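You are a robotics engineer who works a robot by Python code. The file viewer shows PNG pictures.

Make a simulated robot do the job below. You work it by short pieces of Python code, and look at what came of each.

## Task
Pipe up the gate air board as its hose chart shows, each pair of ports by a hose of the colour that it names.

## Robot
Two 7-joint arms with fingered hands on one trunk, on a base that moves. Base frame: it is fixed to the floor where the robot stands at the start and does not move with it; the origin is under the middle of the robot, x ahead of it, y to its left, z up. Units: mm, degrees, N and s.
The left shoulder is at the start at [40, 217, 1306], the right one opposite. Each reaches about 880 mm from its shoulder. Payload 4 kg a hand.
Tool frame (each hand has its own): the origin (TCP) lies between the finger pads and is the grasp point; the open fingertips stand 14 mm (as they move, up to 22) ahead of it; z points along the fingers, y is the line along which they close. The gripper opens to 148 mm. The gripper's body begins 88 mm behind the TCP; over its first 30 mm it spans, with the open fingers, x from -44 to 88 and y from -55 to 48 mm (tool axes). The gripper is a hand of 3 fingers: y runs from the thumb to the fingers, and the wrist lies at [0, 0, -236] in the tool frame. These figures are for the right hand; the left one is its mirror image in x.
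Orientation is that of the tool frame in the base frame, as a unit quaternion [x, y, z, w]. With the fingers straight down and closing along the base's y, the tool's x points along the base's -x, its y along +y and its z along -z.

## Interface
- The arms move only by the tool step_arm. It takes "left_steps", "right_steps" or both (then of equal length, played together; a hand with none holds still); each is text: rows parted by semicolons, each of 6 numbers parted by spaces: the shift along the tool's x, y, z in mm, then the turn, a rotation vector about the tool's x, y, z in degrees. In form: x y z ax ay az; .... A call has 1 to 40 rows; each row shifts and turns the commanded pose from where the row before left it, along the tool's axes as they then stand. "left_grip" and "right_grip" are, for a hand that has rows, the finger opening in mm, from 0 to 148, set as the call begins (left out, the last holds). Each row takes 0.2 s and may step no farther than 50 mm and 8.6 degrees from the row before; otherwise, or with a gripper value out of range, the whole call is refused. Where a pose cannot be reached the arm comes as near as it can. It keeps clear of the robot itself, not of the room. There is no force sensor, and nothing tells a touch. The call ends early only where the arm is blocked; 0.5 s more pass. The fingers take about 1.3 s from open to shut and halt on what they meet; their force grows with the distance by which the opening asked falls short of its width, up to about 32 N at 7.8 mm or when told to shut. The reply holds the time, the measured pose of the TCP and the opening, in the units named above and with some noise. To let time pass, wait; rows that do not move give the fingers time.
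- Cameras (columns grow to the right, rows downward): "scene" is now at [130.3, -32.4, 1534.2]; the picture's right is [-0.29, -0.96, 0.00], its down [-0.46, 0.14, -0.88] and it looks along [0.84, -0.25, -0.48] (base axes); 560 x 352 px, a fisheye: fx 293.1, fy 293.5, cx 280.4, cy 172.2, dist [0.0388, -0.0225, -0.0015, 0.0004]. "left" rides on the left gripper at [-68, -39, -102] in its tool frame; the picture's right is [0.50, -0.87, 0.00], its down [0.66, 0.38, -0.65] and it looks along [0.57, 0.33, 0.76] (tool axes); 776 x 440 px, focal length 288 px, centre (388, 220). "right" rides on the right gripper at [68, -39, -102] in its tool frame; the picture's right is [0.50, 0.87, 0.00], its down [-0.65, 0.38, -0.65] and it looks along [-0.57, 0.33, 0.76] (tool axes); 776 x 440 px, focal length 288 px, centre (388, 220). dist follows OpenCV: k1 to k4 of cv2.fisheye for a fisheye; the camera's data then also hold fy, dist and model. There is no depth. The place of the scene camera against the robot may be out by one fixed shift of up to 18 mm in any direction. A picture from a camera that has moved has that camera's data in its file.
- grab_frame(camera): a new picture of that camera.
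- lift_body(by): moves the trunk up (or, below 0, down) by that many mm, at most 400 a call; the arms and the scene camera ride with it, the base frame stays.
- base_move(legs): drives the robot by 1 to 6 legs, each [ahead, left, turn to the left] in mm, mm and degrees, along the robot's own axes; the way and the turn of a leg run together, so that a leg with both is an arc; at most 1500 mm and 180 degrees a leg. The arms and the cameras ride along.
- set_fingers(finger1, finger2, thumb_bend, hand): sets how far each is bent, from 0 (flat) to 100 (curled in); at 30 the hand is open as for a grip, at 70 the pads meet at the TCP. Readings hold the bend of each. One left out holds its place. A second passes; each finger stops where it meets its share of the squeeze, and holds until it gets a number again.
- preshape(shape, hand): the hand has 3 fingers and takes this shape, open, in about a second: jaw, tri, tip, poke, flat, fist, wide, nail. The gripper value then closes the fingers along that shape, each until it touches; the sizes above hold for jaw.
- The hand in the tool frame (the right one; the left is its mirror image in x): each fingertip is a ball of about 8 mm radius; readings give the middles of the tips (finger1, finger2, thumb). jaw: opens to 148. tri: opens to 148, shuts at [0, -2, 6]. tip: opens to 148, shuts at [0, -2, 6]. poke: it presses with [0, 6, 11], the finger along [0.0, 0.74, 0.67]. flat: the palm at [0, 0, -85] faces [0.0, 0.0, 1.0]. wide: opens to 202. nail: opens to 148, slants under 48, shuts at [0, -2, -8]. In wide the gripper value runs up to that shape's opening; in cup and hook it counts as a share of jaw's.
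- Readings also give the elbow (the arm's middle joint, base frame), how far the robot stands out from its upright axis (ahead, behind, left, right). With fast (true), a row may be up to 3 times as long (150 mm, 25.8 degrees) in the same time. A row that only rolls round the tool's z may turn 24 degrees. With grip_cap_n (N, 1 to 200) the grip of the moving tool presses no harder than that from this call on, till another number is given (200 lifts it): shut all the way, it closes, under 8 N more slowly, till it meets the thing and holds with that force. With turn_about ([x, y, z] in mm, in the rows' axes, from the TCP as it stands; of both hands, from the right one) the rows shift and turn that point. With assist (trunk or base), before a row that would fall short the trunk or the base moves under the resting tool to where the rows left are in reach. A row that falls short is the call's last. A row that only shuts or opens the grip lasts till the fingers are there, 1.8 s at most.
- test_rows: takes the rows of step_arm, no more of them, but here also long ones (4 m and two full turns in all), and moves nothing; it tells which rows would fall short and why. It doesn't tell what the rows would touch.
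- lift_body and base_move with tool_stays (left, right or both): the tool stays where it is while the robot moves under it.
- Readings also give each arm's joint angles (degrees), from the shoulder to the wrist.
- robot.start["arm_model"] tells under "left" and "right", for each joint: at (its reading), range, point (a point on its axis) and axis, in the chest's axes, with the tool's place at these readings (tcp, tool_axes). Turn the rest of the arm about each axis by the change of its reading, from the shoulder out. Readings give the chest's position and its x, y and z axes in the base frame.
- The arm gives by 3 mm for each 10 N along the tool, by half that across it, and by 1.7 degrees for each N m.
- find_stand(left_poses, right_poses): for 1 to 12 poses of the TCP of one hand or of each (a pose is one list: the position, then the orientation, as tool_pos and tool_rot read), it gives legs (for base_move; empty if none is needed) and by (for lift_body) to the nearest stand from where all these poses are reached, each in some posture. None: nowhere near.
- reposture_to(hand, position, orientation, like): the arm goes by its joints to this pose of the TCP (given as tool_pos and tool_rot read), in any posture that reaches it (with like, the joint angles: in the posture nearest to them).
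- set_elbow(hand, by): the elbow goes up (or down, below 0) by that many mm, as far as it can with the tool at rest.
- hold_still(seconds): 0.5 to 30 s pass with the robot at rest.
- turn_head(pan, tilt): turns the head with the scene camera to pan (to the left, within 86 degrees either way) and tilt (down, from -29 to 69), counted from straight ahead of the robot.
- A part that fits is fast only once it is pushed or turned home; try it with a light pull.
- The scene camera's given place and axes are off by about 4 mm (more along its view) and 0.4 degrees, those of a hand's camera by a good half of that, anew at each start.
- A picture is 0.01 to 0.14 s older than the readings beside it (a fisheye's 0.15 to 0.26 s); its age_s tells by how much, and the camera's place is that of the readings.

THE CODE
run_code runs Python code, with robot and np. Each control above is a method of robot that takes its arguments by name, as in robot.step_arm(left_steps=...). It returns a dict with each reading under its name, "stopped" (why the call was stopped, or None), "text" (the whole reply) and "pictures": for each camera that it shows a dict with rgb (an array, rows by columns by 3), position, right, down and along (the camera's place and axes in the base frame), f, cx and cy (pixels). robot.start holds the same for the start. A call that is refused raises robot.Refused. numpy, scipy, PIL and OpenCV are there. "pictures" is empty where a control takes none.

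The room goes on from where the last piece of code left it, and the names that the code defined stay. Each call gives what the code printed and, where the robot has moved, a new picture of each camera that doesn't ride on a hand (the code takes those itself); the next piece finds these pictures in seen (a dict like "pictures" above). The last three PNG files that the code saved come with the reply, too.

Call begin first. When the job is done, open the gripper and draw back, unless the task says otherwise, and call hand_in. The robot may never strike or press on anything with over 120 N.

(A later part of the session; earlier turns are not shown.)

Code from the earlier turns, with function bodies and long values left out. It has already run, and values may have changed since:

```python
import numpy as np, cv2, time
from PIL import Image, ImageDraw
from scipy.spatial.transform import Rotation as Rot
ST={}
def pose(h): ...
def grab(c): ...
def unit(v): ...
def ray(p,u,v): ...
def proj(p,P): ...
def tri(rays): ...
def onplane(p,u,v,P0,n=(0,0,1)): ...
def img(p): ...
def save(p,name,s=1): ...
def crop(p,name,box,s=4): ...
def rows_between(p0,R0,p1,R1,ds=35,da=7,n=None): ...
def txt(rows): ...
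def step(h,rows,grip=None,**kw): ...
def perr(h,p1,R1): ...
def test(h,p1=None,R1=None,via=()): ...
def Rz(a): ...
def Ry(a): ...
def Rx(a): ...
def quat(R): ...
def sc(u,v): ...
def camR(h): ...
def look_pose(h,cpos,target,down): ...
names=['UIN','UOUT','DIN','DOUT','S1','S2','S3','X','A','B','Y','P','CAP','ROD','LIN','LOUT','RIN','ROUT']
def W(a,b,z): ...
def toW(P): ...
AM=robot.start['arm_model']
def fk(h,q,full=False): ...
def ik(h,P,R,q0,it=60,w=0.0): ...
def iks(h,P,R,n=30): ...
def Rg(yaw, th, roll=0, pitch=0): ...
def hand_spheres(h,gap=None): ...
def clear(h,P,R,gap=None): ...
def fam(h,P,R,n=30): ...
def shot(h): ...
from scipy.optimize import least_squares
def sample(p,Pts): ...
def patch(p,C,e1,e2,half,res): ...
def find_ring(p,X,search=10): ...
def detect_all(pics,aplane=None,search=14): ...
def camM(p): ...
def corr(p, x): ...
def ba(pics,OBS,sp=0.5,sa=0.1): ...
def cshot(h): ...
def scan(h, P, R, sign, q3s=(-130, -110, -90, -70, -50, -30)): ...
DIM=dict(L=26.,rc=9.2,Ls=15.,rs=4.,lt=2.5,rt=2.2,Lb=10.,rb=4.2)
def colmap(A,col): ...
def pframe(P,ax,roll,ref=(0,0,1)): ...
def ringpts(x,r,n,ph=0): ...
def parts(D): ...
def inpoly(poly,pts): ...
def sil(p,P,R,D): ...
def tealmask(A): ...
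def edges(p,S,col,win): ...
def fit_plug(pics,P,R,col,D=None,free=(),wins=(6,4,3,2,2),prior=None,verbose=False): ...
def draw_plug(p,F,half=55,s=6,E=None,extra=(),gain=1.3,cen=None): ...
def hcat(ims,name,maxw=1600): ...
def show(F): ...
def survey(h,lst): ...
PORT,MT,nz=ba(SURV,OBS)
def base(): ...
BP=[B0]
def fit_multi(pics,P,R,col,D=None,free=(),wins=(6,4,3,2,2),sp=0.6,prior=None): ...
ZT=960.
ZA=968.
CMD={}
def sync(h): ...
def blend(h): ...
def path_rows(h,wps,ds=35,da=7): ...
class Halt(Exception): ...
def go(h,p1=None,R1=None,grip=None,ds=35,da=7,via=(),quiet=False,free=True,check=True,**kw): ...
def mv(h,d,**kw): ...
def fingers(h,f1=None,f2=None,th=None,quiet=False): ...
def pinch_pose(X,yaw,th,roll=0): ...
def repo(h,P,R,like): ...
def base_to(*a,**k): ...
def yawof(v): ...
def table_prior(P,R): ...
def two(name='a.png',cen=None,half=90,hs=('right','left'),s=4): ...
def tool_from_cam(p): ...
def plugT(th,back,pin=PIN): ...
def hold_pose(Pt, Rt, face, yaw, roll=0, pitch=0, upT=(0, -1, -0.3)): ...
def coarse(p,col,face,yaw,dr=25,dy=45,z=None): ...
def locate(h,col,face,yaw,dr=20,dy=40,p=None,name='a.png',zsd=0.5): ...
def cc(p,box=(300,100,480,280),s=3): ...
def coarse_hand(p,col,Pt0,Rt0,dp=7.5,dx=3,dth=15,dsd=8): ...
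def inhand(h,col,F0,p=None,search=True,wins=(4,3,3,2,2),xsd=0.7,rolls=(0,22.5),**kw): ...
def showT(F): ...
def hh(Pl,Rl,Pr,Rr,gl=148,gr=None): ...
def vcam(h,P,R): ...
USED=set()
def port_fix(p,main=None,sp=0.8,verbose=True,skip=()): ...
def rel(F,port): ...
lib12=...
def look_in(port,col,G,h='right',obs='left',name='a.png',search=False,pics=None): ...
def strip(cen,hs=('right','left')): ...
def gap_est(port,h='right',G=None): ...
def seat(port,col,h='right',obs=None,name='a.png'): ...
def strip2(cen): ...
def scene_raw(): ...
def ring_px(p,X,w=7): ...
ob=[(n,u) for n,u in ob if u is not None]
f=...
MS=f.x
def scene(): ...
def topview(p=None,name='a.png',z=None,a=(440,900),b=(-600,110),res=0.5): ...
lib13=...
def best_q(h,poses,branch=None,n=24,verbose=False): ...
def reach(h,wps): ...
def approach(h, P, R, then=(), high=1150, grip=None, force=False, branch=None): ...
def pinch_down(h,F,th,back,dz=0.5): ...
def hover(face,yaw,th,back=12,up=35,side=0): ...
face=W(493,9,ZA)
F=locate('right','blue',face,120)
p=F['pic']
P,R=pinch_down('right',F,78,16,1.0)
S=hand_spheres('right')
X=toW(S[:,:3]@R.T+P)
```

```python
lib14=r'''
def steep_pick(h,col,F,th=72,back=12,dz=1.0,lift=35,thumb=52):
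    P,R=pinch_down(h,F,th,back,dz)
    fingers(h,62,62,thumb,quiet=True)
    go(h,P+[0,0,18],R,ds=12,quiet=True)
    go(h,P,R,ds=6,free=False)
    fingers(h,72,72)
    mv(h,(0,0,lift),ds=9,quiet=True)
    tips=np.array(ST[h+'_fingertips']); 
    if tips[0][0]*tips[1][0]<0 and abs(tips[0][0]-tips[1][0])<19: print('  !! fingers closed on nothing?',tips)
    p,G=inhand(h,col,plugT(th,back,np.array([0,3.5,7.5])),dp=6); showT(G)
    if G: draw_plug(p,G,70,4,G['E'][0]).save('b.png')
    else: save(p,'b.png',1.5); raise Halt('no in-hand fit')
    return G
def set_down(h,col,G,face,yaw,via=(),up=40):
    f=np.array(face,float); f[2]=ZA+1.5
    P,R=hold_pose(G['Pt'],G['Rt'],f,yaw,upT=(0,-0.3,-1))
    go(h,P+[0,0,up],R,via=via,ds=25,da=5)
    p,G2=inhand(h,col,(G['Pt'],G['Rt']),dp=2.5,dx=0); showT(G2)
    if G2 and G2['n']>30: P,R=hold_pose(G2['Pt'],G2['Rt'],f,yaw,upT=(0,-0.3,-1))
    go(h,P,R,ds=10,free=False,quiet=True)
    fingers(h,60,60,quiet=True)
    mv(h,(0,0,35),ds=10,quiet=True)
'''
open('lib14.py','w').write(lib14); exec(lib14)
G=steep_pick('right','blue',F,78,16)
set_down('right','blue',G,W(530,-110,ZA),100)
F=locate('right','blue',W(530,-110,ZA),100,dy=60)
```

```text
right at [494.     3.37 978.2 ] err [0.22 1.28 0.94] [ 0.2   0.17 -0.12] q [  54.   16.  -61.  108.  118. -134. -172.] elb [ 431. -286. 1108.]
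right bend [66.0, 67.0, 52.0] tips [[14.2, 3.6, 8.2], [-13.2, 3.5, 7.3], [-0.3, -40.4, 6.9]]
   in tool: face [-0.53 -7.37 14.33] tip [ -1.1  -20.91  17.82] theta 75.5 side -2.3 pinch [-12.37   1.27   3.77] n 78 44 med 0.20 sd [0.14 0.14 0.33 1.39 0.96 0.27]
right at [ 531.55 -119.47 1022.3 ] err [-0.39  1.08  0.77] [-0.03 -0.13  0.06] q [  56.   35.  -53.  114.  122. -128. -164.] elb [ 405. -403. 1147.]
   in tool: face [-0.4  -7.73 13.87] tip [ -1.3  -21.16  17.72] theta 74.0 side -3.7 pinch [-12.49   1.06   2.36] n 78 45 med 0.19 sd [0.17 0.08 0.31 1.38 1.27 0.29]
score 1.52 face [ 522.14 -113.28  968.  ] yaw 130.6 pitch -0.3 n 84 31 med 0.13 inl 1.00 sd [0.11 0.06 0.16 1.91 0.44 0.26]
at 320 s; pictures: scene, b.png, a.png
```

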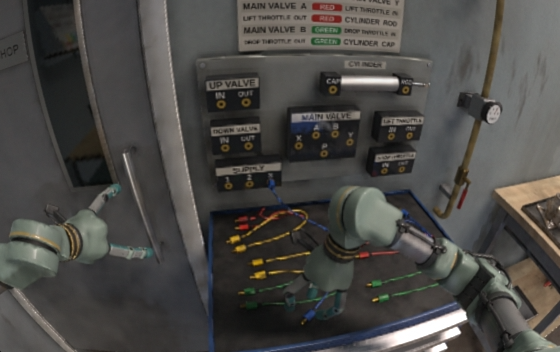

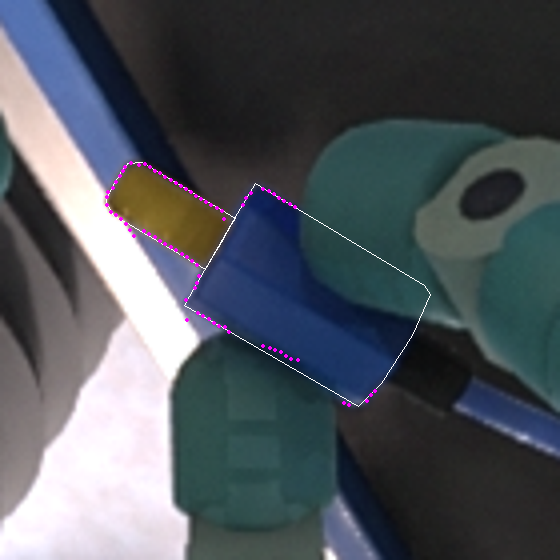

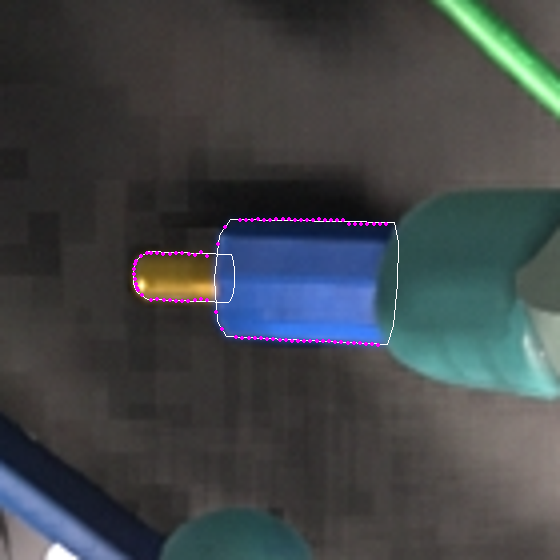

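```python
Pg,Rgr=pinch_down('right',F,35,17)
PT0,RT0=np.array([0,-2,22.5]),plugT(33,0)[1]
for roll in(0,30,60):
    Pi,Ri=hold_pose(PT0,RT0,PORT['P'],0,roll)
    print('roll',roll); best_q('right',[(Pg,Rgr),(W(650,-200,1100),Rg(65,33,roll/2)),(Pi,Ri)],verbose=True)
fam('right',Pg,Rgr)
```

```text
roll 0
    1 [  63.   35.  -76.   70.  -90.  110. -137.]
    0 [  94.   25. -145.   70. -158.  -85.   70.]
    0 [  94.   25. -144.   70.  -28.   85. -159.]
    0 [  83.   33. -116.   70.  -54.   91. -145.]
roll 30
    17 [  63.   35.  -76.   70.  -90.  110. -137.]
    0 [  94.   25. -145.   70. -158.  -85.   70.]
    0 [  94.   25. -144.   70.  -28.   85. -159.]
    0 [  83.   33. -116.   70.  -54.   91. -145.]
roll 60
    26 [  83.   33. -116.   70.  -54.   91. -145.]
    23 [  63.   35.  -76.   70.  -90.  110. -137.]
    0 [  94.   25. -145.   70. -158.  -85.   70.]
    0 [  94.   25. -144.   70.  -28.   85. -159.]
   [  94.   25. -145.   70. -158.  -85.   70.] [ 470. -349. 1308.]
   [  66.   36.  -81.   70.  162. -107.  111.] [ 418. -400. 1183.]
   [  45.   23.  -31.   70.  160. -154.  152.] [ 389. -340. 1082.]
   [  87.  -19.  125.   70.  -44. -143.   57.] [ 483. -117. 1270.]
   [  91.  -15.  136.   70.  -62. -130.   49.] [ 489. -136. 1293.]
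   [  94.   25. -144.   70.  -28.   85. -159.] [ 469. -350. 1307.]
   [  83.   33. -116.   70.  -54.   91. -145.] [ 446. -390. 1255.]
   [  63.   35.  -76.   70.  -90.  110. -137.] [ 415. -398. 1173.]
   [  51.   30.  -48.   70. -121.  131. -143.] [ 397. -372. 1115.]
   [  47.   26.  -38.   70. -136.  143. -150.] [ 392. -355. 1095.]
   [  44.   23.  -30.   70. -152.  155. -159.] [ 389. -339. 1081.]
   [ 94. -12. 145.  70.  24. 121. 143.] [ 493. -155. 1310.]
at 320 s; pictures: none, as the robot has not moved
```

```python
lib15=r'''
def low_pick(h,col,F,th=35,back=17,dz=-0.3,lift=45):
    fingers(h,62,62,57,quiet=True)
    P,R=pinch_down(h,F,th,back,dz)
    go(h,P+[0,0,14],R,ds=12,quiet=True)
    try:
        p=cshot(h); F2=locate(h,col,F['P'],F['yaw'],dr=4.5,dy=6,p=p,name=None)
        if F2['n']>35 and np.linalg.norm(F2['P']-F['P'])<5:
            F=dict(F2); 
            # correct by the plug's place relative to the hand
            Pw,Rw=tool_from_cam(p); off=CMD[h][0]-Pw; off[2]=0; F['P']=F['P']+0.5*off
            P,R=pinch_down(h,F,th,back,dz)
    except Halt: pass
    go(h,P,R,ds=4,free=False)
    fingers(h,72,72)
    mv(h,(0,0,lift),ds=9,quiet=True)
    p,G1=inhand(h,col,plugT(th,back-1.5,np.array([0,5.5,9.])),dp=5); showT(G1)
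    if G1 is None: save(p,'b.png',1.5); raise Halt('no in-hand fit')
    ims=[draw_plug(p,G1,55,4,G1['E'][0])]
    fingers(h,th=69)
    p,G=inhand(h,col,(G1['Pt'],G1['Rt']),search=False); showT(G)
    if G: ims.append(draw_plug(p,G,55,4,G['E'][0]))
    hcat(ims,'b.png')
    return G1,G
'''
open('lib15.py','w').write(lib15); exec(lib15)
go('right',W(560,-200,1200),None)
P,R=hover(F['P'],F['yaw'],35,17,35,8)
q,e=ik('right',W(560,-200,1200),R,[95,40,-116,80,-54,91,-145]); print(q,e)
repo('right',W(560,-200,1200),R,q)
go('right',P,R,grip=50)
F=locate('right','blue',F['P'],F['yaw'],dr=8,dy=12)
G1,G=low_pick('right','blue',F)
```

```text
right at [ 557.83 -200.65 1200.9 ] err [-2.17 -0.65  0.9 ] [-0.02 -0.1  -0.03] q [  84.   45.  -57.  104.  153. -134. -164.] elb [ 407. -456. 1294.]
[ 106.64   39.51 -118.95   66.82  -60.92  121.76 -151.82] 0.19208244960893542
right repo None [ 558.67 -200.11 1200.5 ] [105.2, 41.2, -114.6, 69.3, -63.1, 120.8, -148.7] [ 413.47 -435.14 1372.8 ]
right at [ 525.61 -127.9  1015.9 ] err [-0.42  2.22  0.04] [ 0.15 -0.08  0.08] q [  84.   38. -111.   77.  -59.   91. -138.] elb [ 435. -416. 1273.]
score 1.16 face [ 523.95 -113.39  967.98] yaw 130.2 pitch -0.2 n 52 20 med 0.12 inl 0.90 sd [0.14 0.06 0.16 1.88 0.42 0.3 ]
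score 1.42 face [ 524.15 -113.4   967.95] yaw 130.5 pitch -0.1 n 64 27 med 0.12 inl 0.78 sd [0.16 0.06 0.16 1.61 0.4  0.31]
right at [ 535.37 -125.42  981.7 ] err [ 1.1  -0.41  1.14] [-0.07 -0.08  0.  ] q [  80.   35. -111.   70.  -60.   92. -143.] elb [ 440. -396. 1248.]
right bend [70.0, 62.0, 56.0] tips [[7.8, 1.8, 5.2], [-19.2, 7.7, 9.3], [-0.3, -33.2, 6.6]]
   in tool: face [-4.52 -3.44 22.58] tip [ -4.54 -11.45  34.06] theta 34.9 side -0.1 pinch [-17.38  -0.18   2.2 ] n 49 25 med 0.17 sd [0.28 0.09 0.27 3.64 0.57 0.38]
right bend [70.0, 62.0, 69.0] tips [[7.8, 1.8, 5.2], [-17.8, 7.7, 9.0], [0.0, -11.7, 6.3]]
   in tool: face [-4.01 -4.12 20.15] tip [ -3.12 -11.81  31.81] theta 33.4 side 3.7 pinch [-15.71   0.11  -1.02] n 15 9 med 0.15 sd [0.33 0.11 0.35 6.25 0.51 0.77]
at 341 s; pictures: scene, a.png, b.png
```

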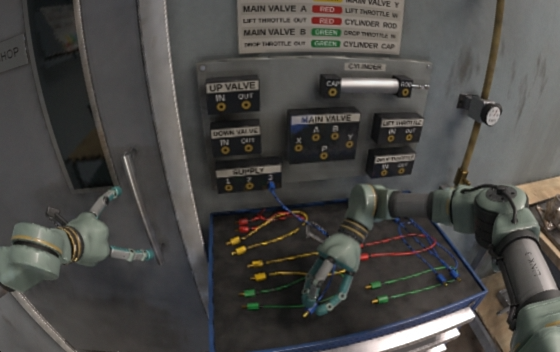

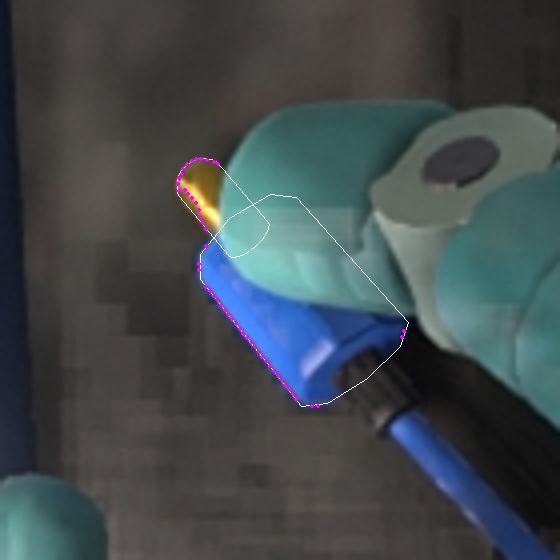

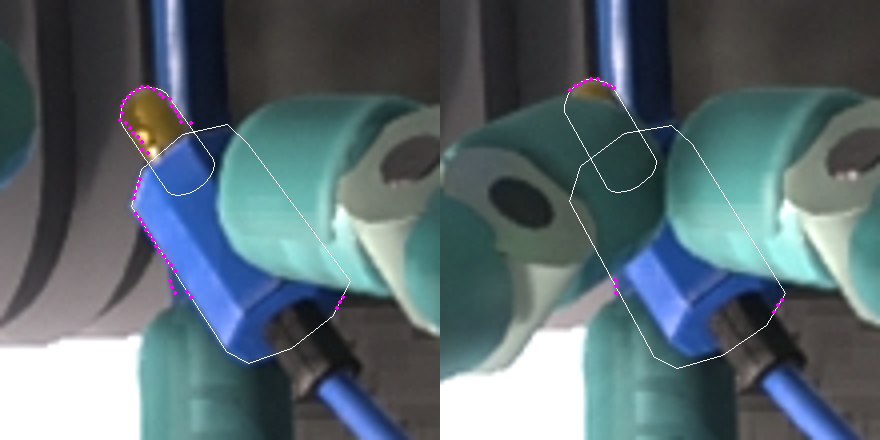

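```python
fingers('right',th=62)
p,G=inhand('right','blue',(G1['Pt'],G1['Rt']),search=False); showT(G)
roll=40
P,R=hold_pose(G['Pt'],G['Rt'],PORT['P']+W(-39,0,0),0,roll)
Pm,Rm=hold_pose(G['Pt'],G['Rt'],W(660,-200,1110),65,roll/2)
Pi,_=hold_pose(G['Pt'],G['Rt'],PORT['P']+W(10,0,0),0,roll)
print(reach('right',[(Pm,Rm),(P,R),(Pi,R)]))
go('right',P,R,via=[(Pm,Rm)],ds=25,da=5)
G=look_in('P','blue',G,obs=None,search=True)
save(G['pic'],'right.png',2)
```

```text
right bend [70.0, 62.0, 63.0] tips [[8.1, 1.4, 6.1], [-17.8, 7.7, 9.0], [-0.5, -22.4, 5.8]]
   in tool: face [-4.41 -3.57 22.03] tip [ -4.34 -11.57  33.52] theta 34.9 side 0.3 pinch [-16.52   0.32   1.62] n 45 21 med 0.31 sd [0.32 0.08 0.32 2.78 0.57 0.53]
every row is in reach
right fingertips at the last pose, as now bent (base frame): [[874.0, -54.0, 1172.0], [869.0, -31.0, 1184.0], [889.0, -58.0, 1192.0]]
right at [ 789.76 -236.35 1182.2 ] err [ 0.31 -0.09  1.21] [-0.16  0.12 -0.15] q [ 122.   42. -147.   98.   -8.  -16.    1.] elb [ 387. -447. 1437.]
   rings [('B', 9.69, 60), ('Y', 9.68, 52), ('P', 9.75, 60)] cam fix [-0.19 -0.67 -0.44]
   in tool: face [-4.56 -3.62 21.74] tip [ -4.39 -12.14  32.84] theta 37.5 side 0.7 pinch [-16.78  -0.18   1.7 ] n 36 16 med 0.14 sd [0.23 0.47 0.15 4.41 0.76 0.46]
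   tip-port [-24.08  -0.96   0.49] yaw -2.3 pitch 1.7
at 349 s; pictures: scene, a.png, right.png
```

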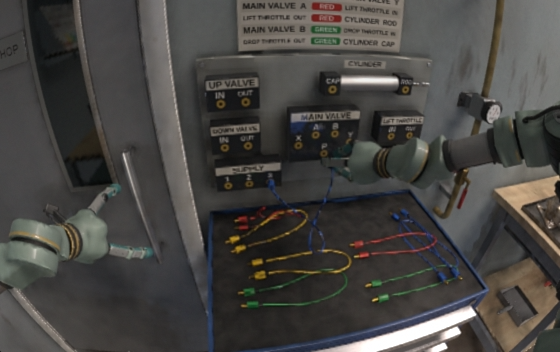

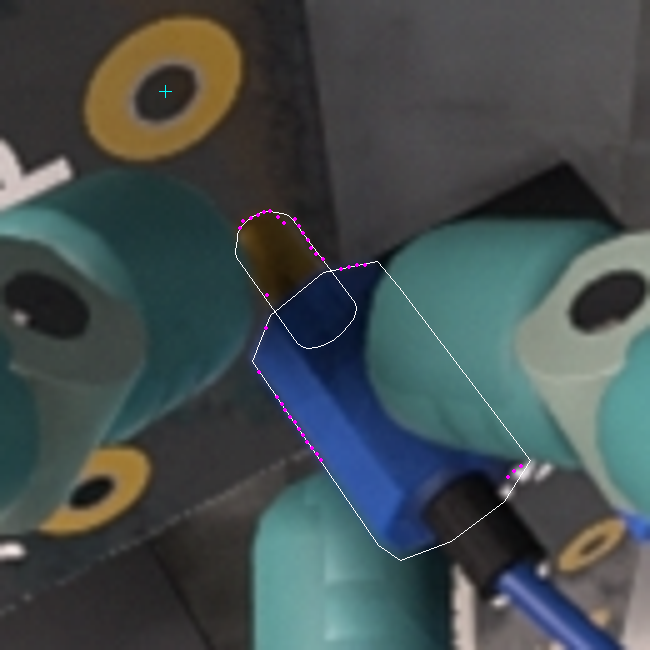

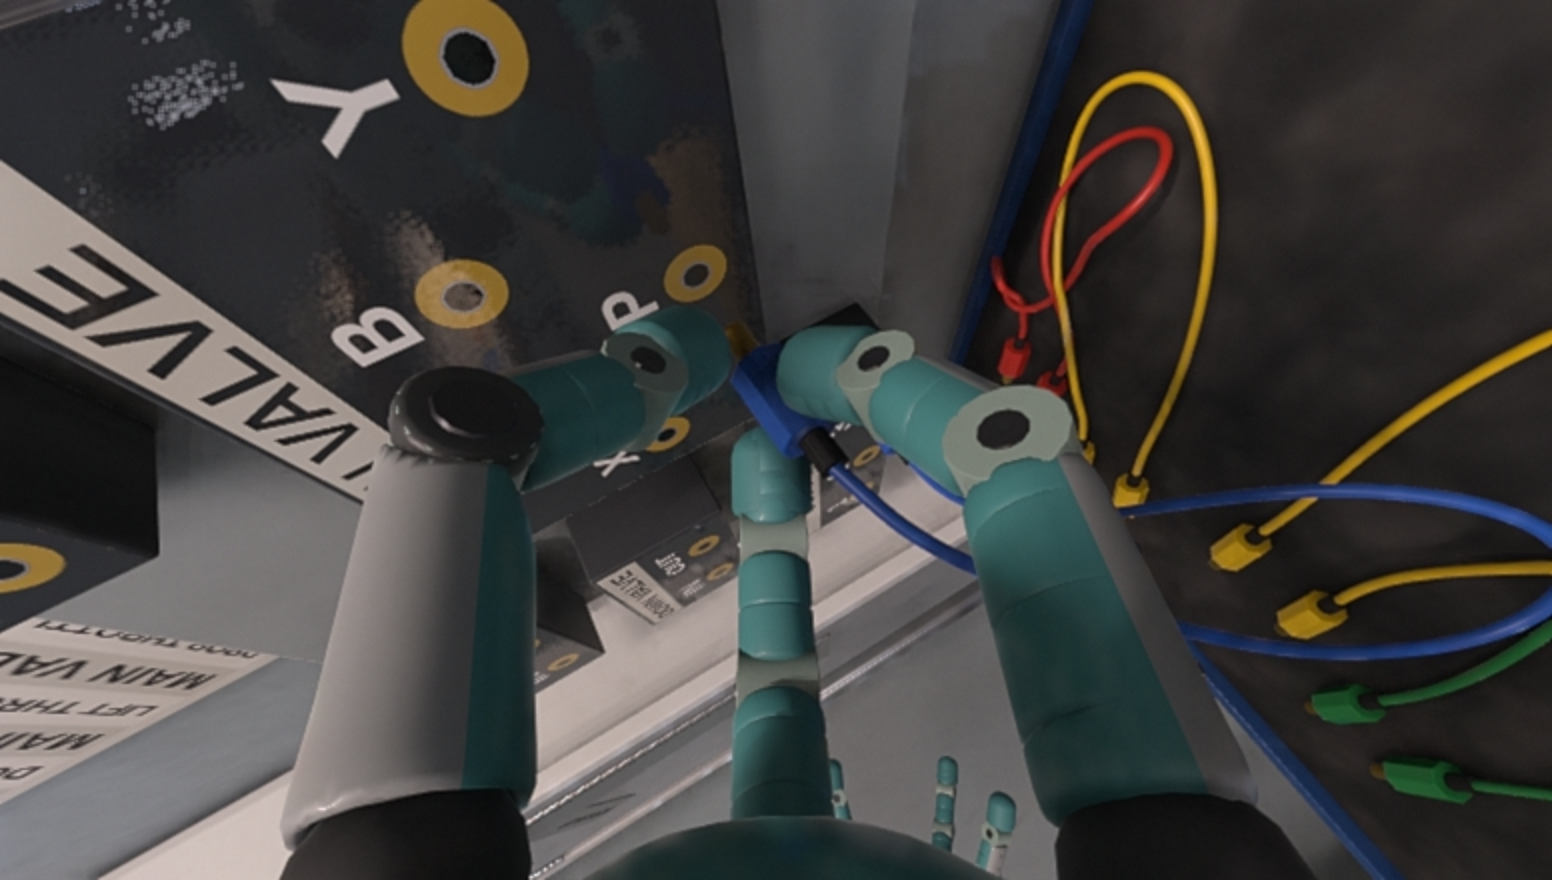

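```python
lib16=r'''
def line_up(port,col,G,h='right',obs=None,stand=5):
    ims=list(G.get('ims',[]))[:1]
    t=G['t']; a=G['R'][:,0]; ang=np.degrees(np.arccos(a@W(1,0,0)))
    P,R=CMD[h]; tip=P+R@(G['Pt']+14*G['Rt'][:,0])
    if ang>3.5:
        dR=Rot.from_rotvec(unit(np.cross(a,W(1,0,0)))*np.radians(ang)).as_matrix(); R=dR@R
    P=tip+W(-t[0]-stand-4,-t[1],-t[2])-R@(G['Pt']+14*G['Rt'][:,0])
    go(h,P,R,ds=8,da=3,free=False,quiet=True)
    G2=look_in(port,col,G,h,obs,name=None); ims+=G2['ims']
    return G2,ims
def enter(port,col,G,h='right',obs=None,depth=5,t=None):
    t=G['t'] if t is None else np.array(t)
    mv(h,(-t[0]-3,-t[1],-t[2]),ds=3,free=False,quiet=True)
    mv(h,(3+depth+2,0,0),ds=2.5,free=False)
    G2=look_in(port,col,G,h,obs,name=None)
    return G2
def push_home(port,col,G,h='right',thumb=70,over=11,pull=4):
    # G: state after entering
    if thumb: fingers(h,th=thumb,quiet=True)
    rem=14-G['t'][0]-0.7; e0=toW(perr(h,*CMD[h])[0])[0]; e0=min(0,e0)
    d=rem+e0+over
    mv(h,(d,0,0),ds=2.5,free=False); e1=toW(perr(h,*CMD[h])[0])[0]
    ims=[strip(PORT[port]+W(-10,0,0),(h,))]; xa=toW(pose(h)[0])[0]
    back=-e1+2
    mv(h,(-back-pull-1,0,0),ds=3,free=False); e2=toW(perr(h,*CMD[h])[0])[0]
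    ims.append(strip(PORT[port]+W(-10,0,0),(h,)))
    mv(h,(pull+1,0,0),ds=3,free=False,quiet=True)
    print('  push yield %.1f, pull yield %.1f'%(e1,e2))
    return ims
def let_go(port,col,h='right',roll=0,obs=None,up=22,back=26):
    fingers(h,60.5,60.5,68,quiet=True)
    u=Rx(roll)@np.array([0,0,1.])
    mv(h,np.array([-6,0,0])+5*u,ds=4,free=False,quiet=True)
    mv(h,np.array([-back+6,0,0])+(up-5)*u,ds=10,quiet=True)
    fingers(h,58,58,57,quiet=True)
    USED.add(port)
    return seat(port,col,h,obs,name=None)
'''
open('lib16.py','w').write(lib16); exec(lib16)
G,ims=line_up('P','blue',G)
G2=enter('P','blue',G); ims+=G2['ims']
_=hcat(ims,'a.png')
```

```text
rings [('X', 10.0, 60), ('B', 9.71, 56), ('Y', 9.74, 60)] cam fix [ 0.11 -0.38 -0.57]
   in tool: face [-6.28 -3.31 23.58] tip [ -7.44 -10.68  35.43] theta 31.9 side -4.7 pinch [-18.31   0.07   1.3 ] n 26 8 med 0.13 sd [0.21 0.59 0.18 2.32 1.42 1.3 ]
   tip-port [-8.31  4.28 -0.6 ] yaw 5.5 pitch 0.8
right at [ 817.08 -240.58 1180.4 ] err [-2.81 -0.98 -0.95] [-0.14  0.24  0.01] q [ 118.   40. -143.   89.  -10.  -10.    0.] elb [ 399. -436. 1422.]
   rings [('X', 10.15, 60), ('A', 9.74, 48), ('Y', 9.83, 60)] cam fix [ 0.87  0.35 -0.1 ]
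   in tool: face [-2.9  -3.79 17.5 ] tip [ -0.24 -14.82  25.71] theta 53.3 side 10.9 pinch [-14.72   0.2    1.93] n 31 12 med 0.19 sd [0.22 0.47 0.17 3.25 0.94 0.66]
   tip-port [ -2.32 -11.32   1.08] yaw -20.1 pitch 6.6
at 353 s; pictures: scene, a.png
```

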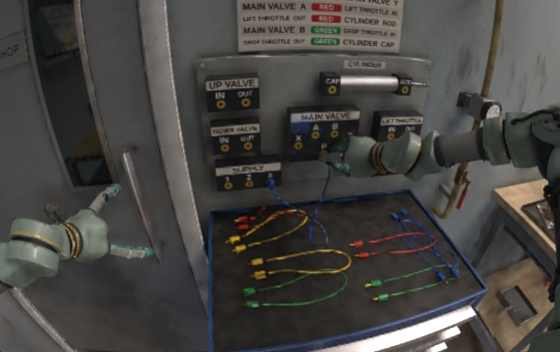

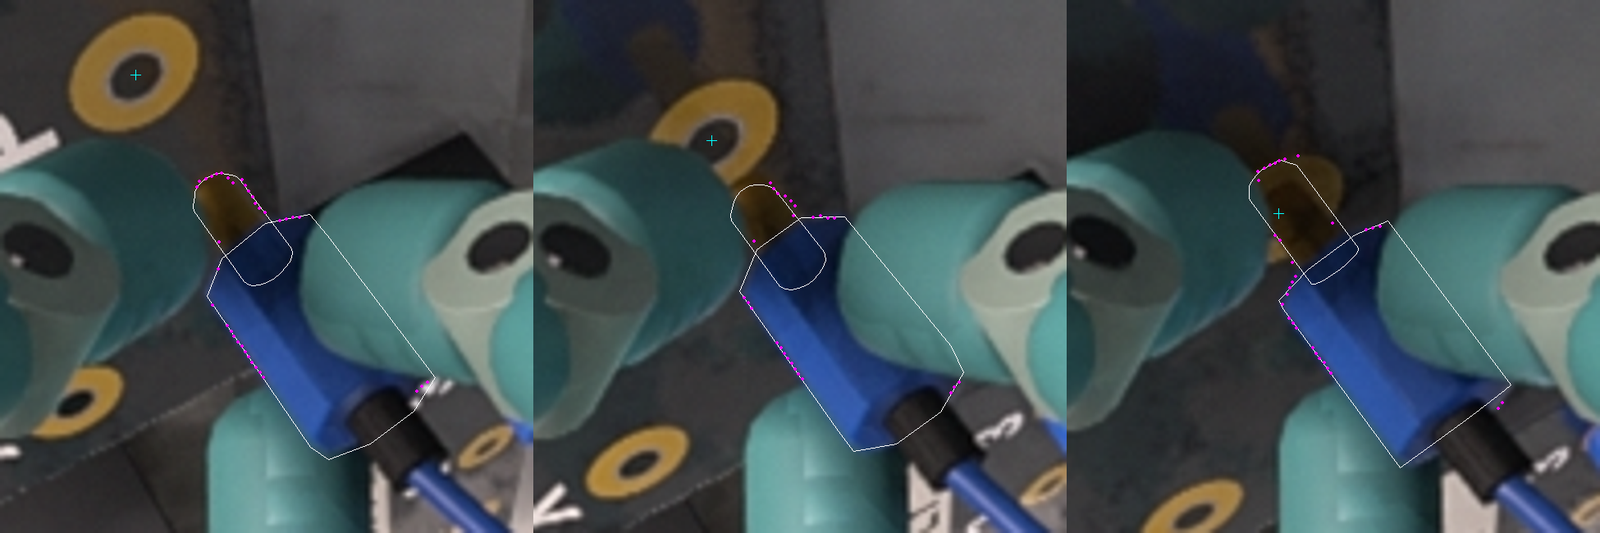

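```python
mv('right',(-32,4.3,0),ds=6)
lib17=r'''
_edges0=edges if '_edges0' not in globals() else _edges0
def edges(p,S,col,win):
    # ignore stem edges that lie on or next to a port ring
    N=W(1,0,0); keep=[]; near=[PORT[n] for n in names if np.linalg.norm(PORT[n]-p['position'])<330]
    for o in S:
        if near and (o[0]=='stem' or col=='yellow'):
            oo,d=ray(p,*o[4])
            if d@N>0.05:
                X=oo+d*((near[0]-oo)@N)/(d@N)
                if min(np.linalg.norm(X-c) for c in near)<12.5: continue
        keep.append(o)
    return _edges0(p,keep,col,win) if keep else []
def refit(h,col,G,p=None,sth=2.5,ssd=1.2,spos=1.5,wins=(3,3,2,2)):
    # in-hand fit near an earlier one
    p=cshot(h) if p is None else p
    Pw,Rw=tool_from_cam(p); tips=p['tips']; mid=(tips[0]+tips[1])/2; Pt0,Rt0=G['Pt'],G['Rt']; c0=Pt0-16*Rt0[:,0]
    def pr(P,R):
        Pt,a=Rw.T@(P-Pw),Rw.T@R[:,0]; d=mid-Pt; d=d-a*(d@a); ln=unit(tips[0]-tips[1]); da=a-Rt0[:,0]
        up=np.cross(Rt0[:,0],[1,0,0])
        return 2*np.r_[d@ln/0.7,da[0]*57.3/ssd,da@unit(up)*57.3/sth,(Pt-16*a-c0)/spos]
    F=fit_multi([p],Pw+Rw@Pt0,Rw@Rt0,col,wins=wins,sp=0.01,prior=pr)
    if F is None: return p,None
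    F['Pt'],F['Rt']=Rw.T@(F['P']-Pw),Rw.T@F['R']; F['mid']=mid
    return p,F
def look_in(port,col,G,h='right',obs=None,name='a.png',mode='refit',**kw):
    p=port_fix(cshot(h),port); F=None
    if mode=='search': _,F=inhand(h,col,(G['Pt'],G['Rt']),p=p,search=True,dp=4,dx=0,dth=10,dsd=5)
    elif mode=='refit': _,F=refit(h,col,G,p,**kw)
    if F is None:
        if mode!='keep': print('   (no fit, keeping the last)')
        F=dict(G); Pw,Rw=tool_from_cam(p); F['P'],F['R']=Pw+Rw@G['Pt'],Rw@G['Rt']; F['E']=[None]
    else: showT(F)
    F['t']=rel(F,port); F['pic']=p
    ims=[draw_plug(p,F,55,5,F['E'][0],[PORT[port]],cen=F['P'],gain=1.6)]
    if obs:
        q=port_fix(cshot(obs),port); F['obs']=q
        ims.append(draw_plug(q,F,34,8,None,[PORT[port]],cen=F['P']))
    if name: hcat(ims,name)
    F['ims']=ims
    return F
'''
open('lib17.py','w').write(lib17); exec(lib17)
Pl,Rl=W(740,-90,1230),Rg(-25,25,-20)
c=vcam('left',Pl,Rl); print(toW(c['position']),proj(c,PORT['P']),hh(Pl,Rl,*CMD['right']),clear('left',Pl,Rl,148))
print(reach('left',[(W(690,100,1240),Rl),(Pl,Rl)]))
G=look_in('P','blue',G1,mode='search'); ims=G['ims']
G=look_in('P','blue',G1); ims+=G['ims']; _=hcat(ims,'a.png')
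```

```text
right at [ 789.55 -235.9  1181.8 ] err [ 1.66 -0.59  0.45] [-0.11 -0.05 -0.25] q [ 122.   42. -147.   98.   -7.  -17.    0.] elb [ 385. -441. 1435.]
[ 712.08   23.4  1278.68] [413.   138.64] 49.57413690913464 {'board': 53.3, 'table': 199.9}
every row is in reach
left fingertips at the last pose, as now bent (base frame): [[741.0, 124.0, 1168.0], [712.0, -6.0, 1217.0], [786.0, 85.0, 1297.0]]
   rings [('B', 9.79, 60), ('Y', 9.78, 46), ('P', 9.83, 60)] cam fix [ 0.83  0.49 -0.08]
   in tool: face [-4.79 -3.39 21.16] tip [ -4.76 -12.35  31.91] theta 39.8 side 0.1 pinch [-16.75   0.02   1.58] n 41 17 med 0.14 sd [0.19 0.42 0.14 2.65 0.58 0.46]
   tip-port [-26.56   0.     1.  ] yaw -3.3 pitch 3.9
   rings [('B', 9.79, 60), ('Y', 9.78, 45), ('P', 9.83, 60)] cam fix [ 0.81  0.52 -0.05]
   in tool: face [-4.87 -3.27 21.38] tip [ -4.93 -11.97  32.35] theta 38.4 side -0.2 pinch [-16.88   0.05   1.41] n 42 17 med 0.18 sd [0.16 0.35 0.12 2.3  0.52 0.4 ]
   tip-port [-26.36   0.51   0.79] yaw -2.1 pitch 3.0
at 356 s; pictures: scene, a.png
```

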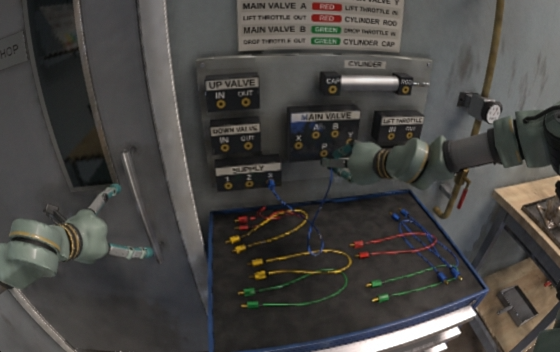

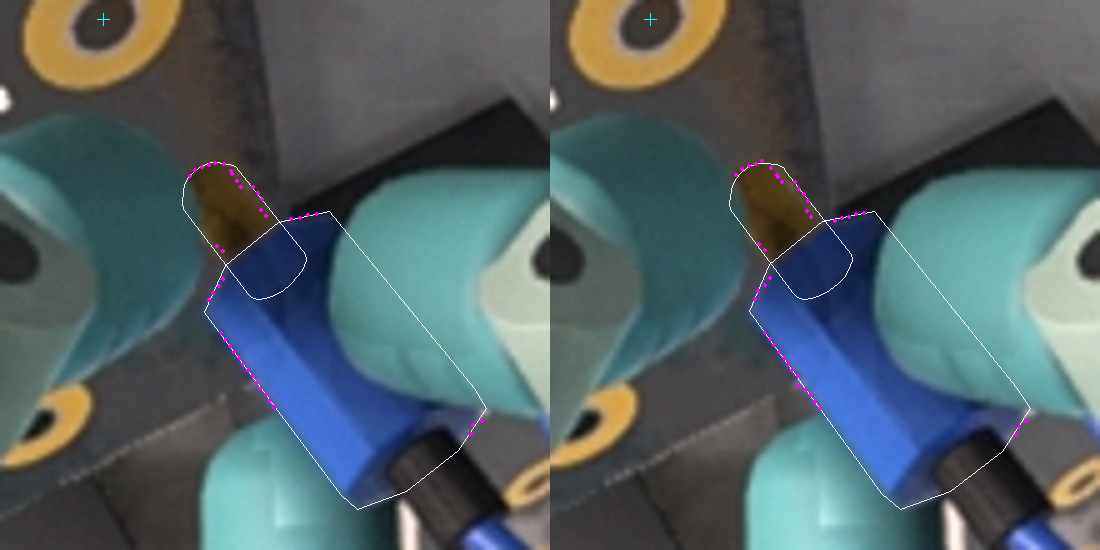

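```python
go('left',Pl,Rl,via=[(W(690,100,1240),Rl)])
lib18=r'''
def line_up(port,col,G,h='right',obs=None,stand=8):
    ims=list(G.get('ims',[]))[:1]
    t=G['t']; a=G['R'][:,0]; ang=np.degrees(np.arccos(a@W(1,0,0)))
    P,R=CMD[h]; tT=G['Pt']+14*G['Rt'][:,0]; tip=P+R@tT
    if ang>3:
        dR=Rot.from_rotvec(unit(np.cross(a,W(1,0,0)))*np.radians(ang)).as_matrix(); R=dR@R
    P=tip+W(-t[0]-stand,-t[1],-t[2])-R@tT
    go(h,P,R,ds=8,da=3,free=False,quiet=True)
    G2=look_in(port,col,G,h,obs,name=None,mode='keep'); ims+=G2['ims']
    return G2,ims
def enter(port,col,G,h='right',obs=None,depth=8,t=None):
    t=G['t'] if t is None else np.array(t)
    mv(h,(-t[0]-3,-t[1],-t[2]),ds=3,free=False,quiet=True)
    mv(h,(3+depth,0,0),ds=2.5,free=False)
    G2=look_in(port,col,G,h,obs,name=None,mode='keep')
    return G2
'''
open('lib18.py','w').write(lib18); exec(lib18)
G=look_in('P','blue',G,obs='left',name=None); ims0=G['ims']
G,ims=line_up('P','blue',G,obs='left')
_=hcat(ims0,'b.png'); _=hcat(ims[1:],'a.png')
```

```text
left at [ 738.42  -90.85 1230.7 ] err [-1.58 -0.85  0.7 ] [ 0.49 -0.02 -0.06] q [ 72.  12. -60. 100.  52. -80. -92.] elb [ 483.  273. 1206.]
   rings [('B', 9.66, 60), ('Y', 9.64, 51), ('P', 9.71, 60)] cam fix [-0.56  0.74 -0.55]
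   in tool: face [-4.8  -3.39 21.12] tip [ -4.83 -12.3   31.92] theta 39.5 side -0.1 pinch [-16.73   0.07   1.49] n 44 17 med 0.14 sd [0.17 0.37 0.13 2.61 0.49 0.37]
   tip-port [-26.54  -1.3    0.69] yaw -2.9 pitch 3.8
   rings [('X', 9.93, 60), ('A', 10.0, 60), ('B', 10.1, 47), ('P', 10.25, 51)] cam fix [ 1.07  0.53 -0.23]
   rings [('X', 10.06, 60), ('Y', 9.74, 60)] cam fix [ 0.16  0.06 -1.17]
   tip-port [-7.4   1.85  0.78] yaw 0.1 pitch 0.0
   rings [('X', 9.94, 60), ('A', 10.02, 60), ('B', 10.07, 48), ('P', 10.11, 49)] cam fix [ 0.95  0.69 -0.18]
at 363 s; pictures: scene, b.png, a.png
```

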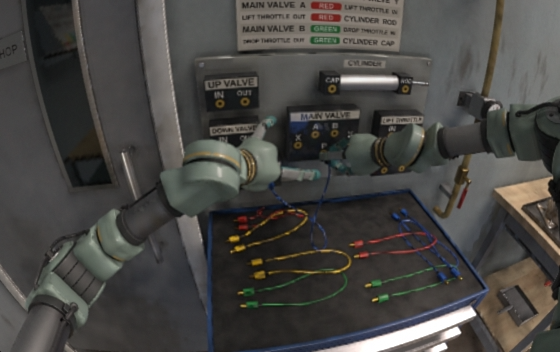

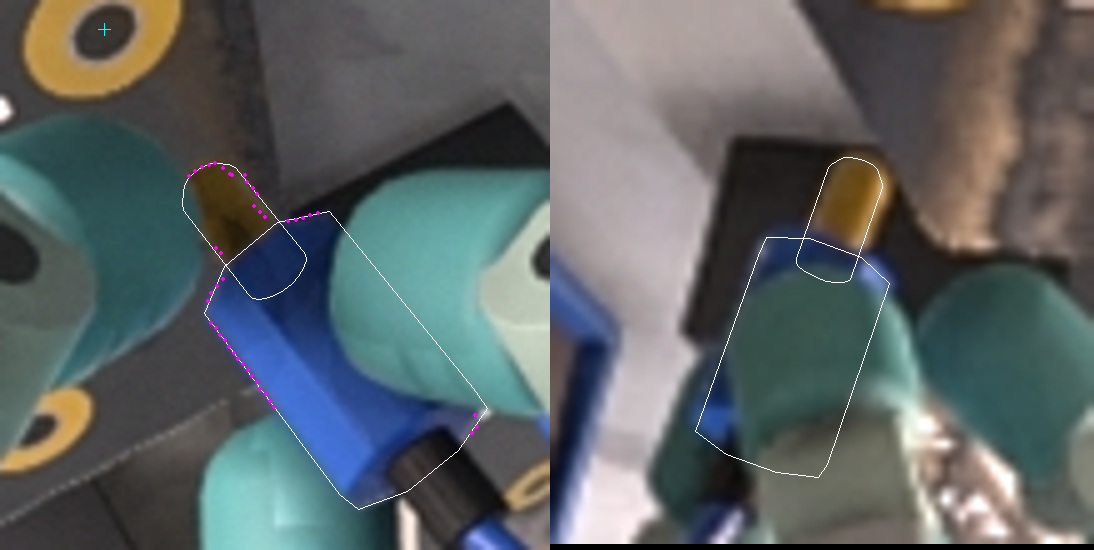

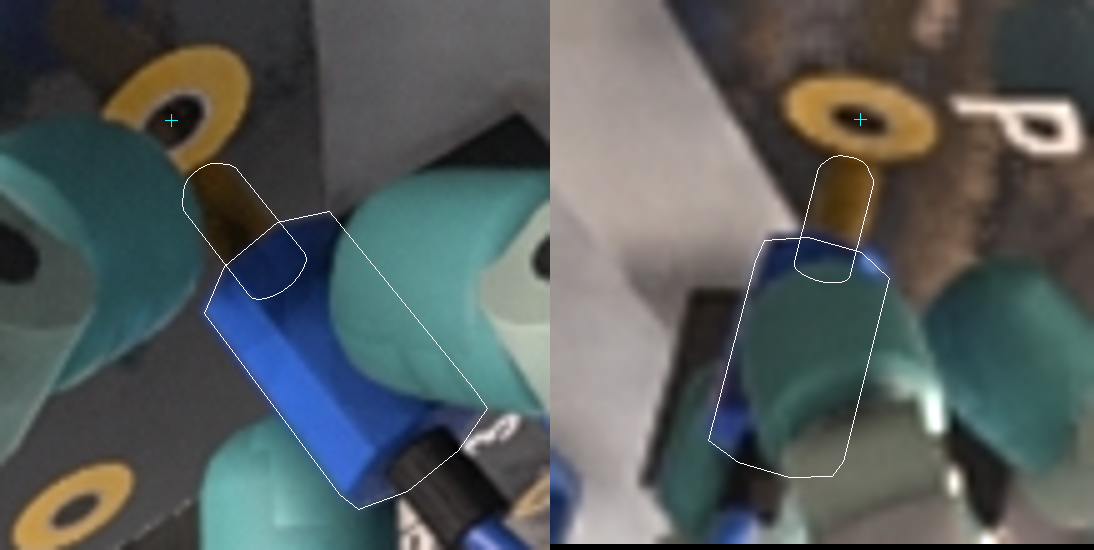

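```python
lib12=lib12.replace("f['score']>0.6","f['score']>(0.42 if n==main else 0.6)").replace("(28 if n==main","(24 if n==main").replace("USED=set(); ",""); exec(lib12); open('lib12.py','w').write(lib12)
G=look_in('P','blue',G,obs='left',name=None,mode='keep')
G2=fit_multi([G['pic'],G['obs']],G['P'],G['R'],'blue',wins=(3,2,2),sp=0.3); show(G2); t=rel(G2,'P')
_=hcat([draw_plug(c,G2,hf,s,e,[PORT['P']],cen=G2['P']) for c,e,hf,s in zip(G2['cams'],G2['E'],(55,34),(5,8))],'a.png')
```

```text
rings [('X', 10.01, 59), ('Y', 9.74, 60), ('P', 9.79, 38)] cam fix [ 0.12  0.   -1.23]
   tip-port [-7.43  1.77  0.8 ] yaw 0.1 pitch 0.0
   rings [('X', 9.94, 60), ('A', 10.02, 60), ('B', 10.05, 48), ('P', 10.15, 49)] cam fix [ 0.94  0.7  -0.09]
face [ 827.39 -224.63 1177.97] yaw -2.6 pitch 1.6 n 54 20 med 0.10 inl 0.87 sd [0.15 0.23 0.11 1.63 0.74 0.76]
   tip-port [-7.17  1.32  1.87] yaw -2.6 pitch 1.6
at 364 s; pictures: scene, a.png
```

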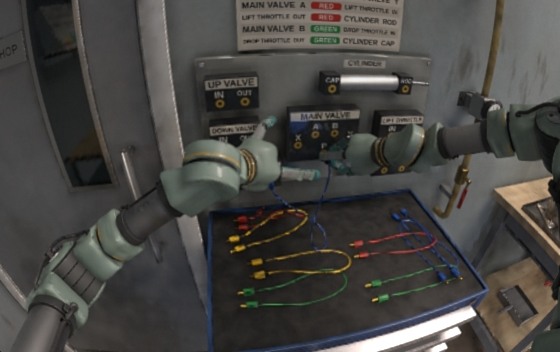

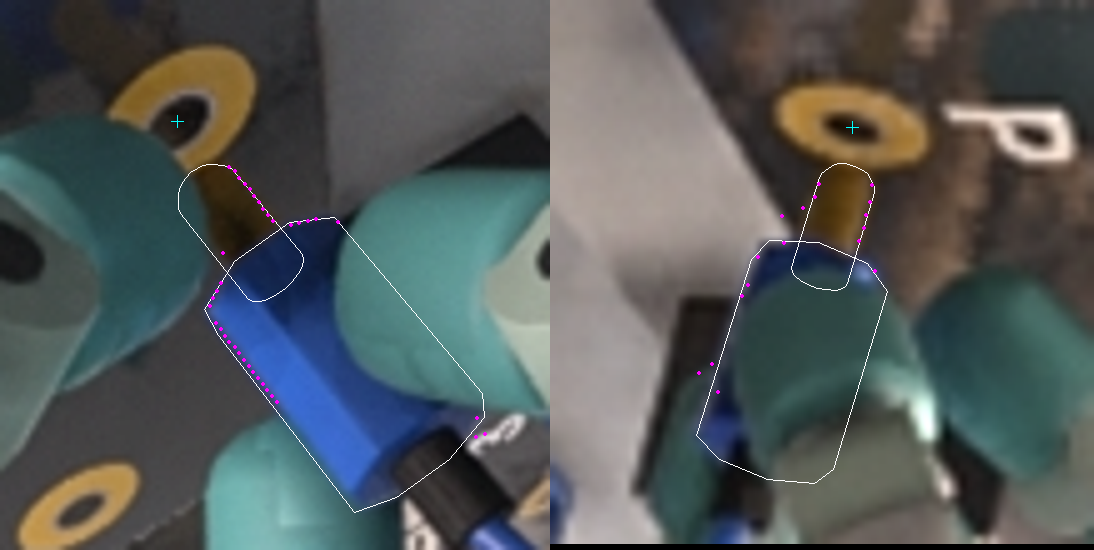

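```python
G2=enter('P','blue',G,obs='left',depth=7,t=(-7.3,1.6,1.4))
_=hcat(G2['ims'],'a.png'); print(ST['right_fingertips'])
```

```text
right at [ 819.59 -236.63 1182.  ] err [-2.24  0.75  0.47] [0.09 0.16 0.13] q [ 118.   39. -143.   85.  -12.   -1.   -2.] elb [ 402. -432. 1426.]
   rings [('X', 10.19, 57), ('A', 9.81, 60), ('Y', 9.77, 60)] cam fix [ 0.34 -0.42 -0.78]
   tip-port [ 4.82  0.18 -0.55] yaw 0.2 pitch -0.1
   rings [('X', 9.97, 60), ('A', 10.0, 60), ('B', 10.23, 45), ('P', 9.99, 54)] cam fix [1.1  0.91 0.05]
[[8.0, 4.4, 6.4], [-18.3, 7.9, 8.2], [-0.5, -22.4, 5.8]]
at 367 s; pictures: scene, a.png
```

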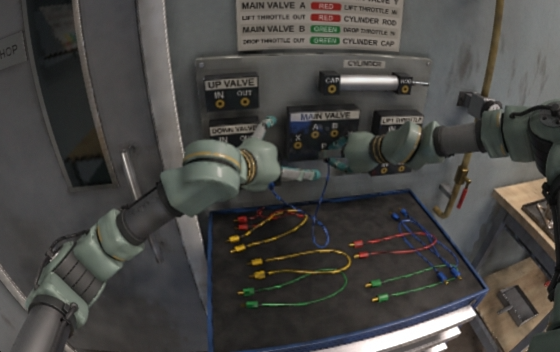

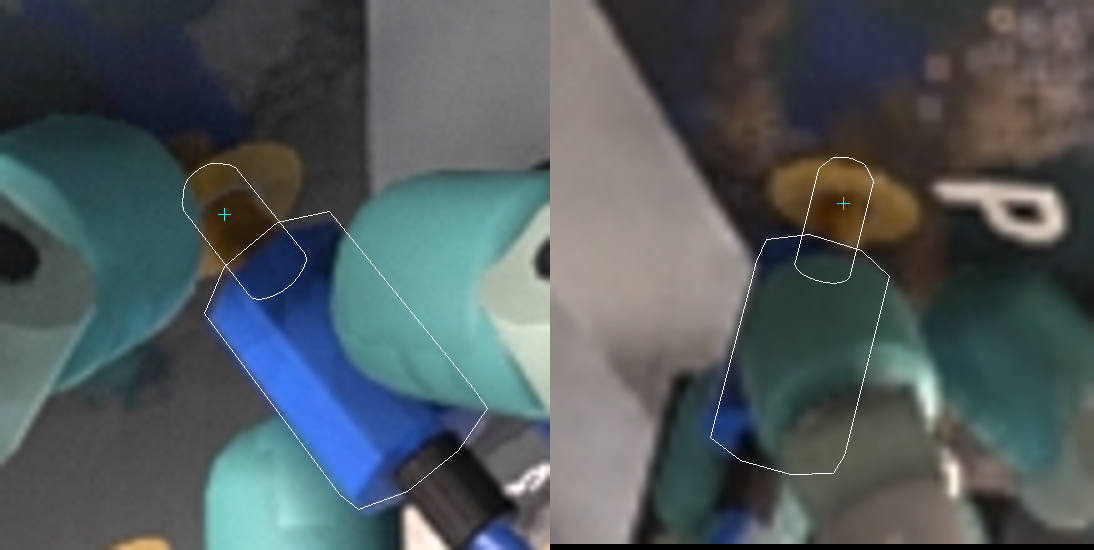

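```python
ims=push_home('P','blue',G2)
ims2=let_go('P','blue',roll=40,obs='left')
_=hcat(ims,'b.png'); _=hcat(ims2,'a.png')
```

```text
right at [ 832.07 -238.02 1181.9 ] err [-7.48 -0.65  0.37] [0.07 0.3  0.26] q [ 116.   38. -141.   80.  -12.    3.   -3.] elb [ 413. -419. 1414.]
right at [ 828.   -237.44 1181.5 ] err [ 2.93 -0.07 -0.03] [ 0.14 -0.29 -0.26] q [ 118.   38. -142.   84.  -12.   -0.   -2.] elb [ 405. -427. 1421.]
  push yield -7.5, pull yield 2.9
  seat P right [ 5.67 -0.05 -0.12] n 34 med 0.18 ['X', 'A', 'Y', 'CAP']
  seat P left [ 6.29  0.06 -0.14] n 14 med 0.21 ['X', 'A', 'B']
at 379 s; pictures: scene, b.png, a.png
```

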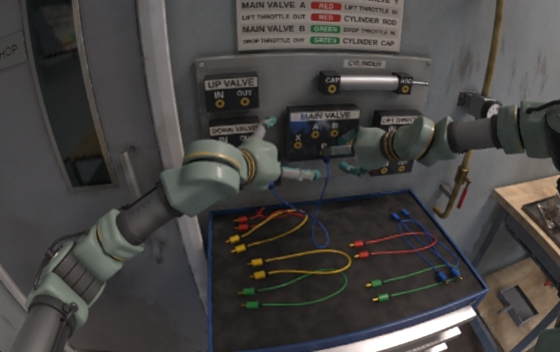

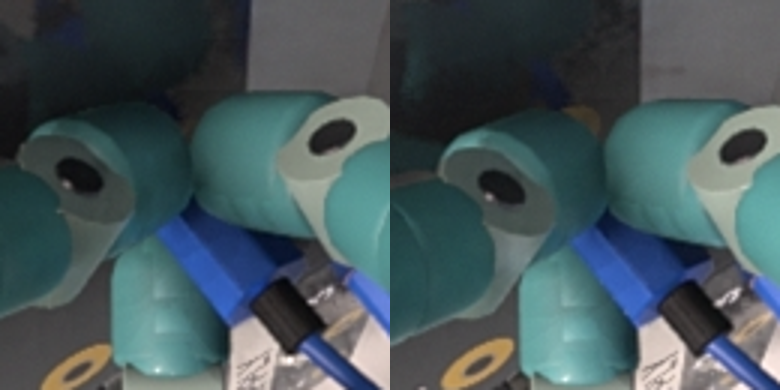

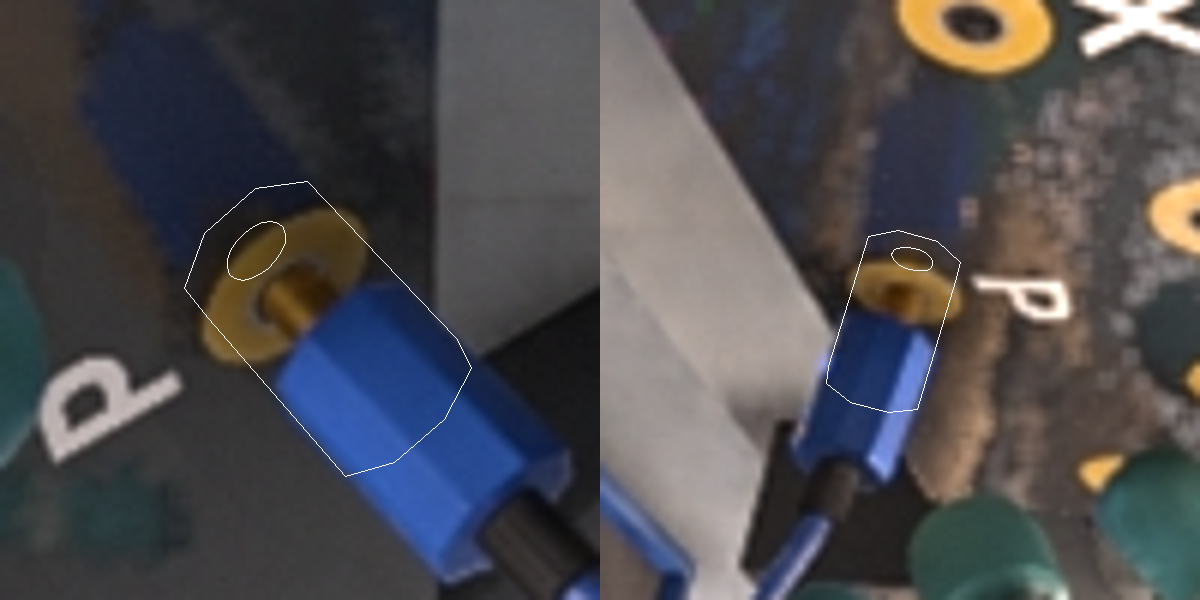

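```python
lib19=r'''
def seat(port,col,h='right',obs=None,name='a.png',ret=None):
    ims=[]; D=dict(DIM,Ls=0.2,lt=0.1); global SEAT; SEAT=[]
    for hh_ in([h,obs] if obs else [h]):
        p=port_fix(cshot(hh_),None,verbose=False); best=None
        Cb=np.clip(colmap(p['rgb'],col),0,1); a=W(1,0,0); l=unit(np.cross(a,PORT[port]-p['position']))
        def val(Q,c):
            uv=proj(p,np.array([c+x*a+y*l for x,y in Q])); return Cb[np.clip(uv[:,1].astype(int),0,439),np.clip(uv[:,0].astype(int),0,775)].mean()
        gs=np.arange(0,12.1,1); sc=[val([(x,y) for x in(-2,-8,-14,-20) for y in(-5,0,5)],PORT[port]-g*a)-val([(x,y) for x in(-27,-30,-33) for y in(-1,1)],PORT[port]-g*a)-val([(x,y) for x in(-36,-38) for y in(-6,6)],PORT[port]-g*a)*0.5-0.004*g for g in gs]
        g0=gs[int(np.argmax(sc))]
        for g in sorted({0.7,max(0.7,g0)}):
          for ro in(0,15,30):
            P,R=pframe(PORT[port]-W(g,0,0),a,ro)
            pr=lambda P,R: np.r_[toW(P-PORT[port])[1:]/0.25,toW(R[:,0])[1:]*57.3/1.0,max(0,toW(P-PORT[port])[0]-0.5)/0.1]
            F=fit_multi([p],P,R,col,D=D,wins=(3,3,2,2),sp=0.01,prior=pr)
            if F and(best is None or F['n']*F['inl']>best['n']*best['inl']): best=F
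        if best: print('  seat',port,hh_,toW(best['P']-PORT[port]),'coarse',g0,'n',best['n'],'med %.2f'%best['med'],p['rings']); SEAT.append(best)
        else: best=dict(P=P,R=R,D=D,E=[None])
        ims.append(draw_plug(p,best,50,5,None,cen=PORT[port]-W(10,0,0)))
    if name: hcat(ims,name)
    return ims
def repush(port,col,h,gap,roll=0,th=33,back=18,over=11,R=None):
    R=Rg(0,th,roll) if R is None else R; u=Rx(roll)@np.array([0,0,1.])
    P=PORT[port]+W(-gap-back,0,0)-R@np.array([0,7,6.5])
    fingers(h,61,61,62 if gap>3 else 66,quiet=True)
    go(h,P+W(*(12*u))+W(-4,0,0),R,ds=10,quiet=True)
    go(h,P,R,ds=5,quiet=True)
    fingers(h,77,77)
    fingers(h,th=69,quiet=True)
    ims=[strip(PORT[port]+W(-10,0,0),(h,))]
    for d in(gap+3,over-3):
        mv(h,(d,0,0),ds=2.5,free=False); ims.append(strip(PORT[port]+W(-10,0,0),(h,))); print(ST[h+'_fingertips'])
    e1=toW(perr(h,*CMD[h])[0])[0]
    mv(h,(e1-1.5,0,0),ds=3,free=False,quiet=True)
    return ims
'''
open('lib19.py','w').write(lib19); exec(lib19)
_=seat('P','blue',obs='left',name='a.png')
```

```text
seat P right [-9.76 -0.22 -0.68] coarse 9.0 n 65 med 0.12 ['X', 'A', 'Y', 'CAP']
  seat P left [-8.35  0.31 -0.75] coarse 8.0 n 31 med 0.22 ['X', 'A', 'B']
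at 380 s; pictures: scene, a.png
```

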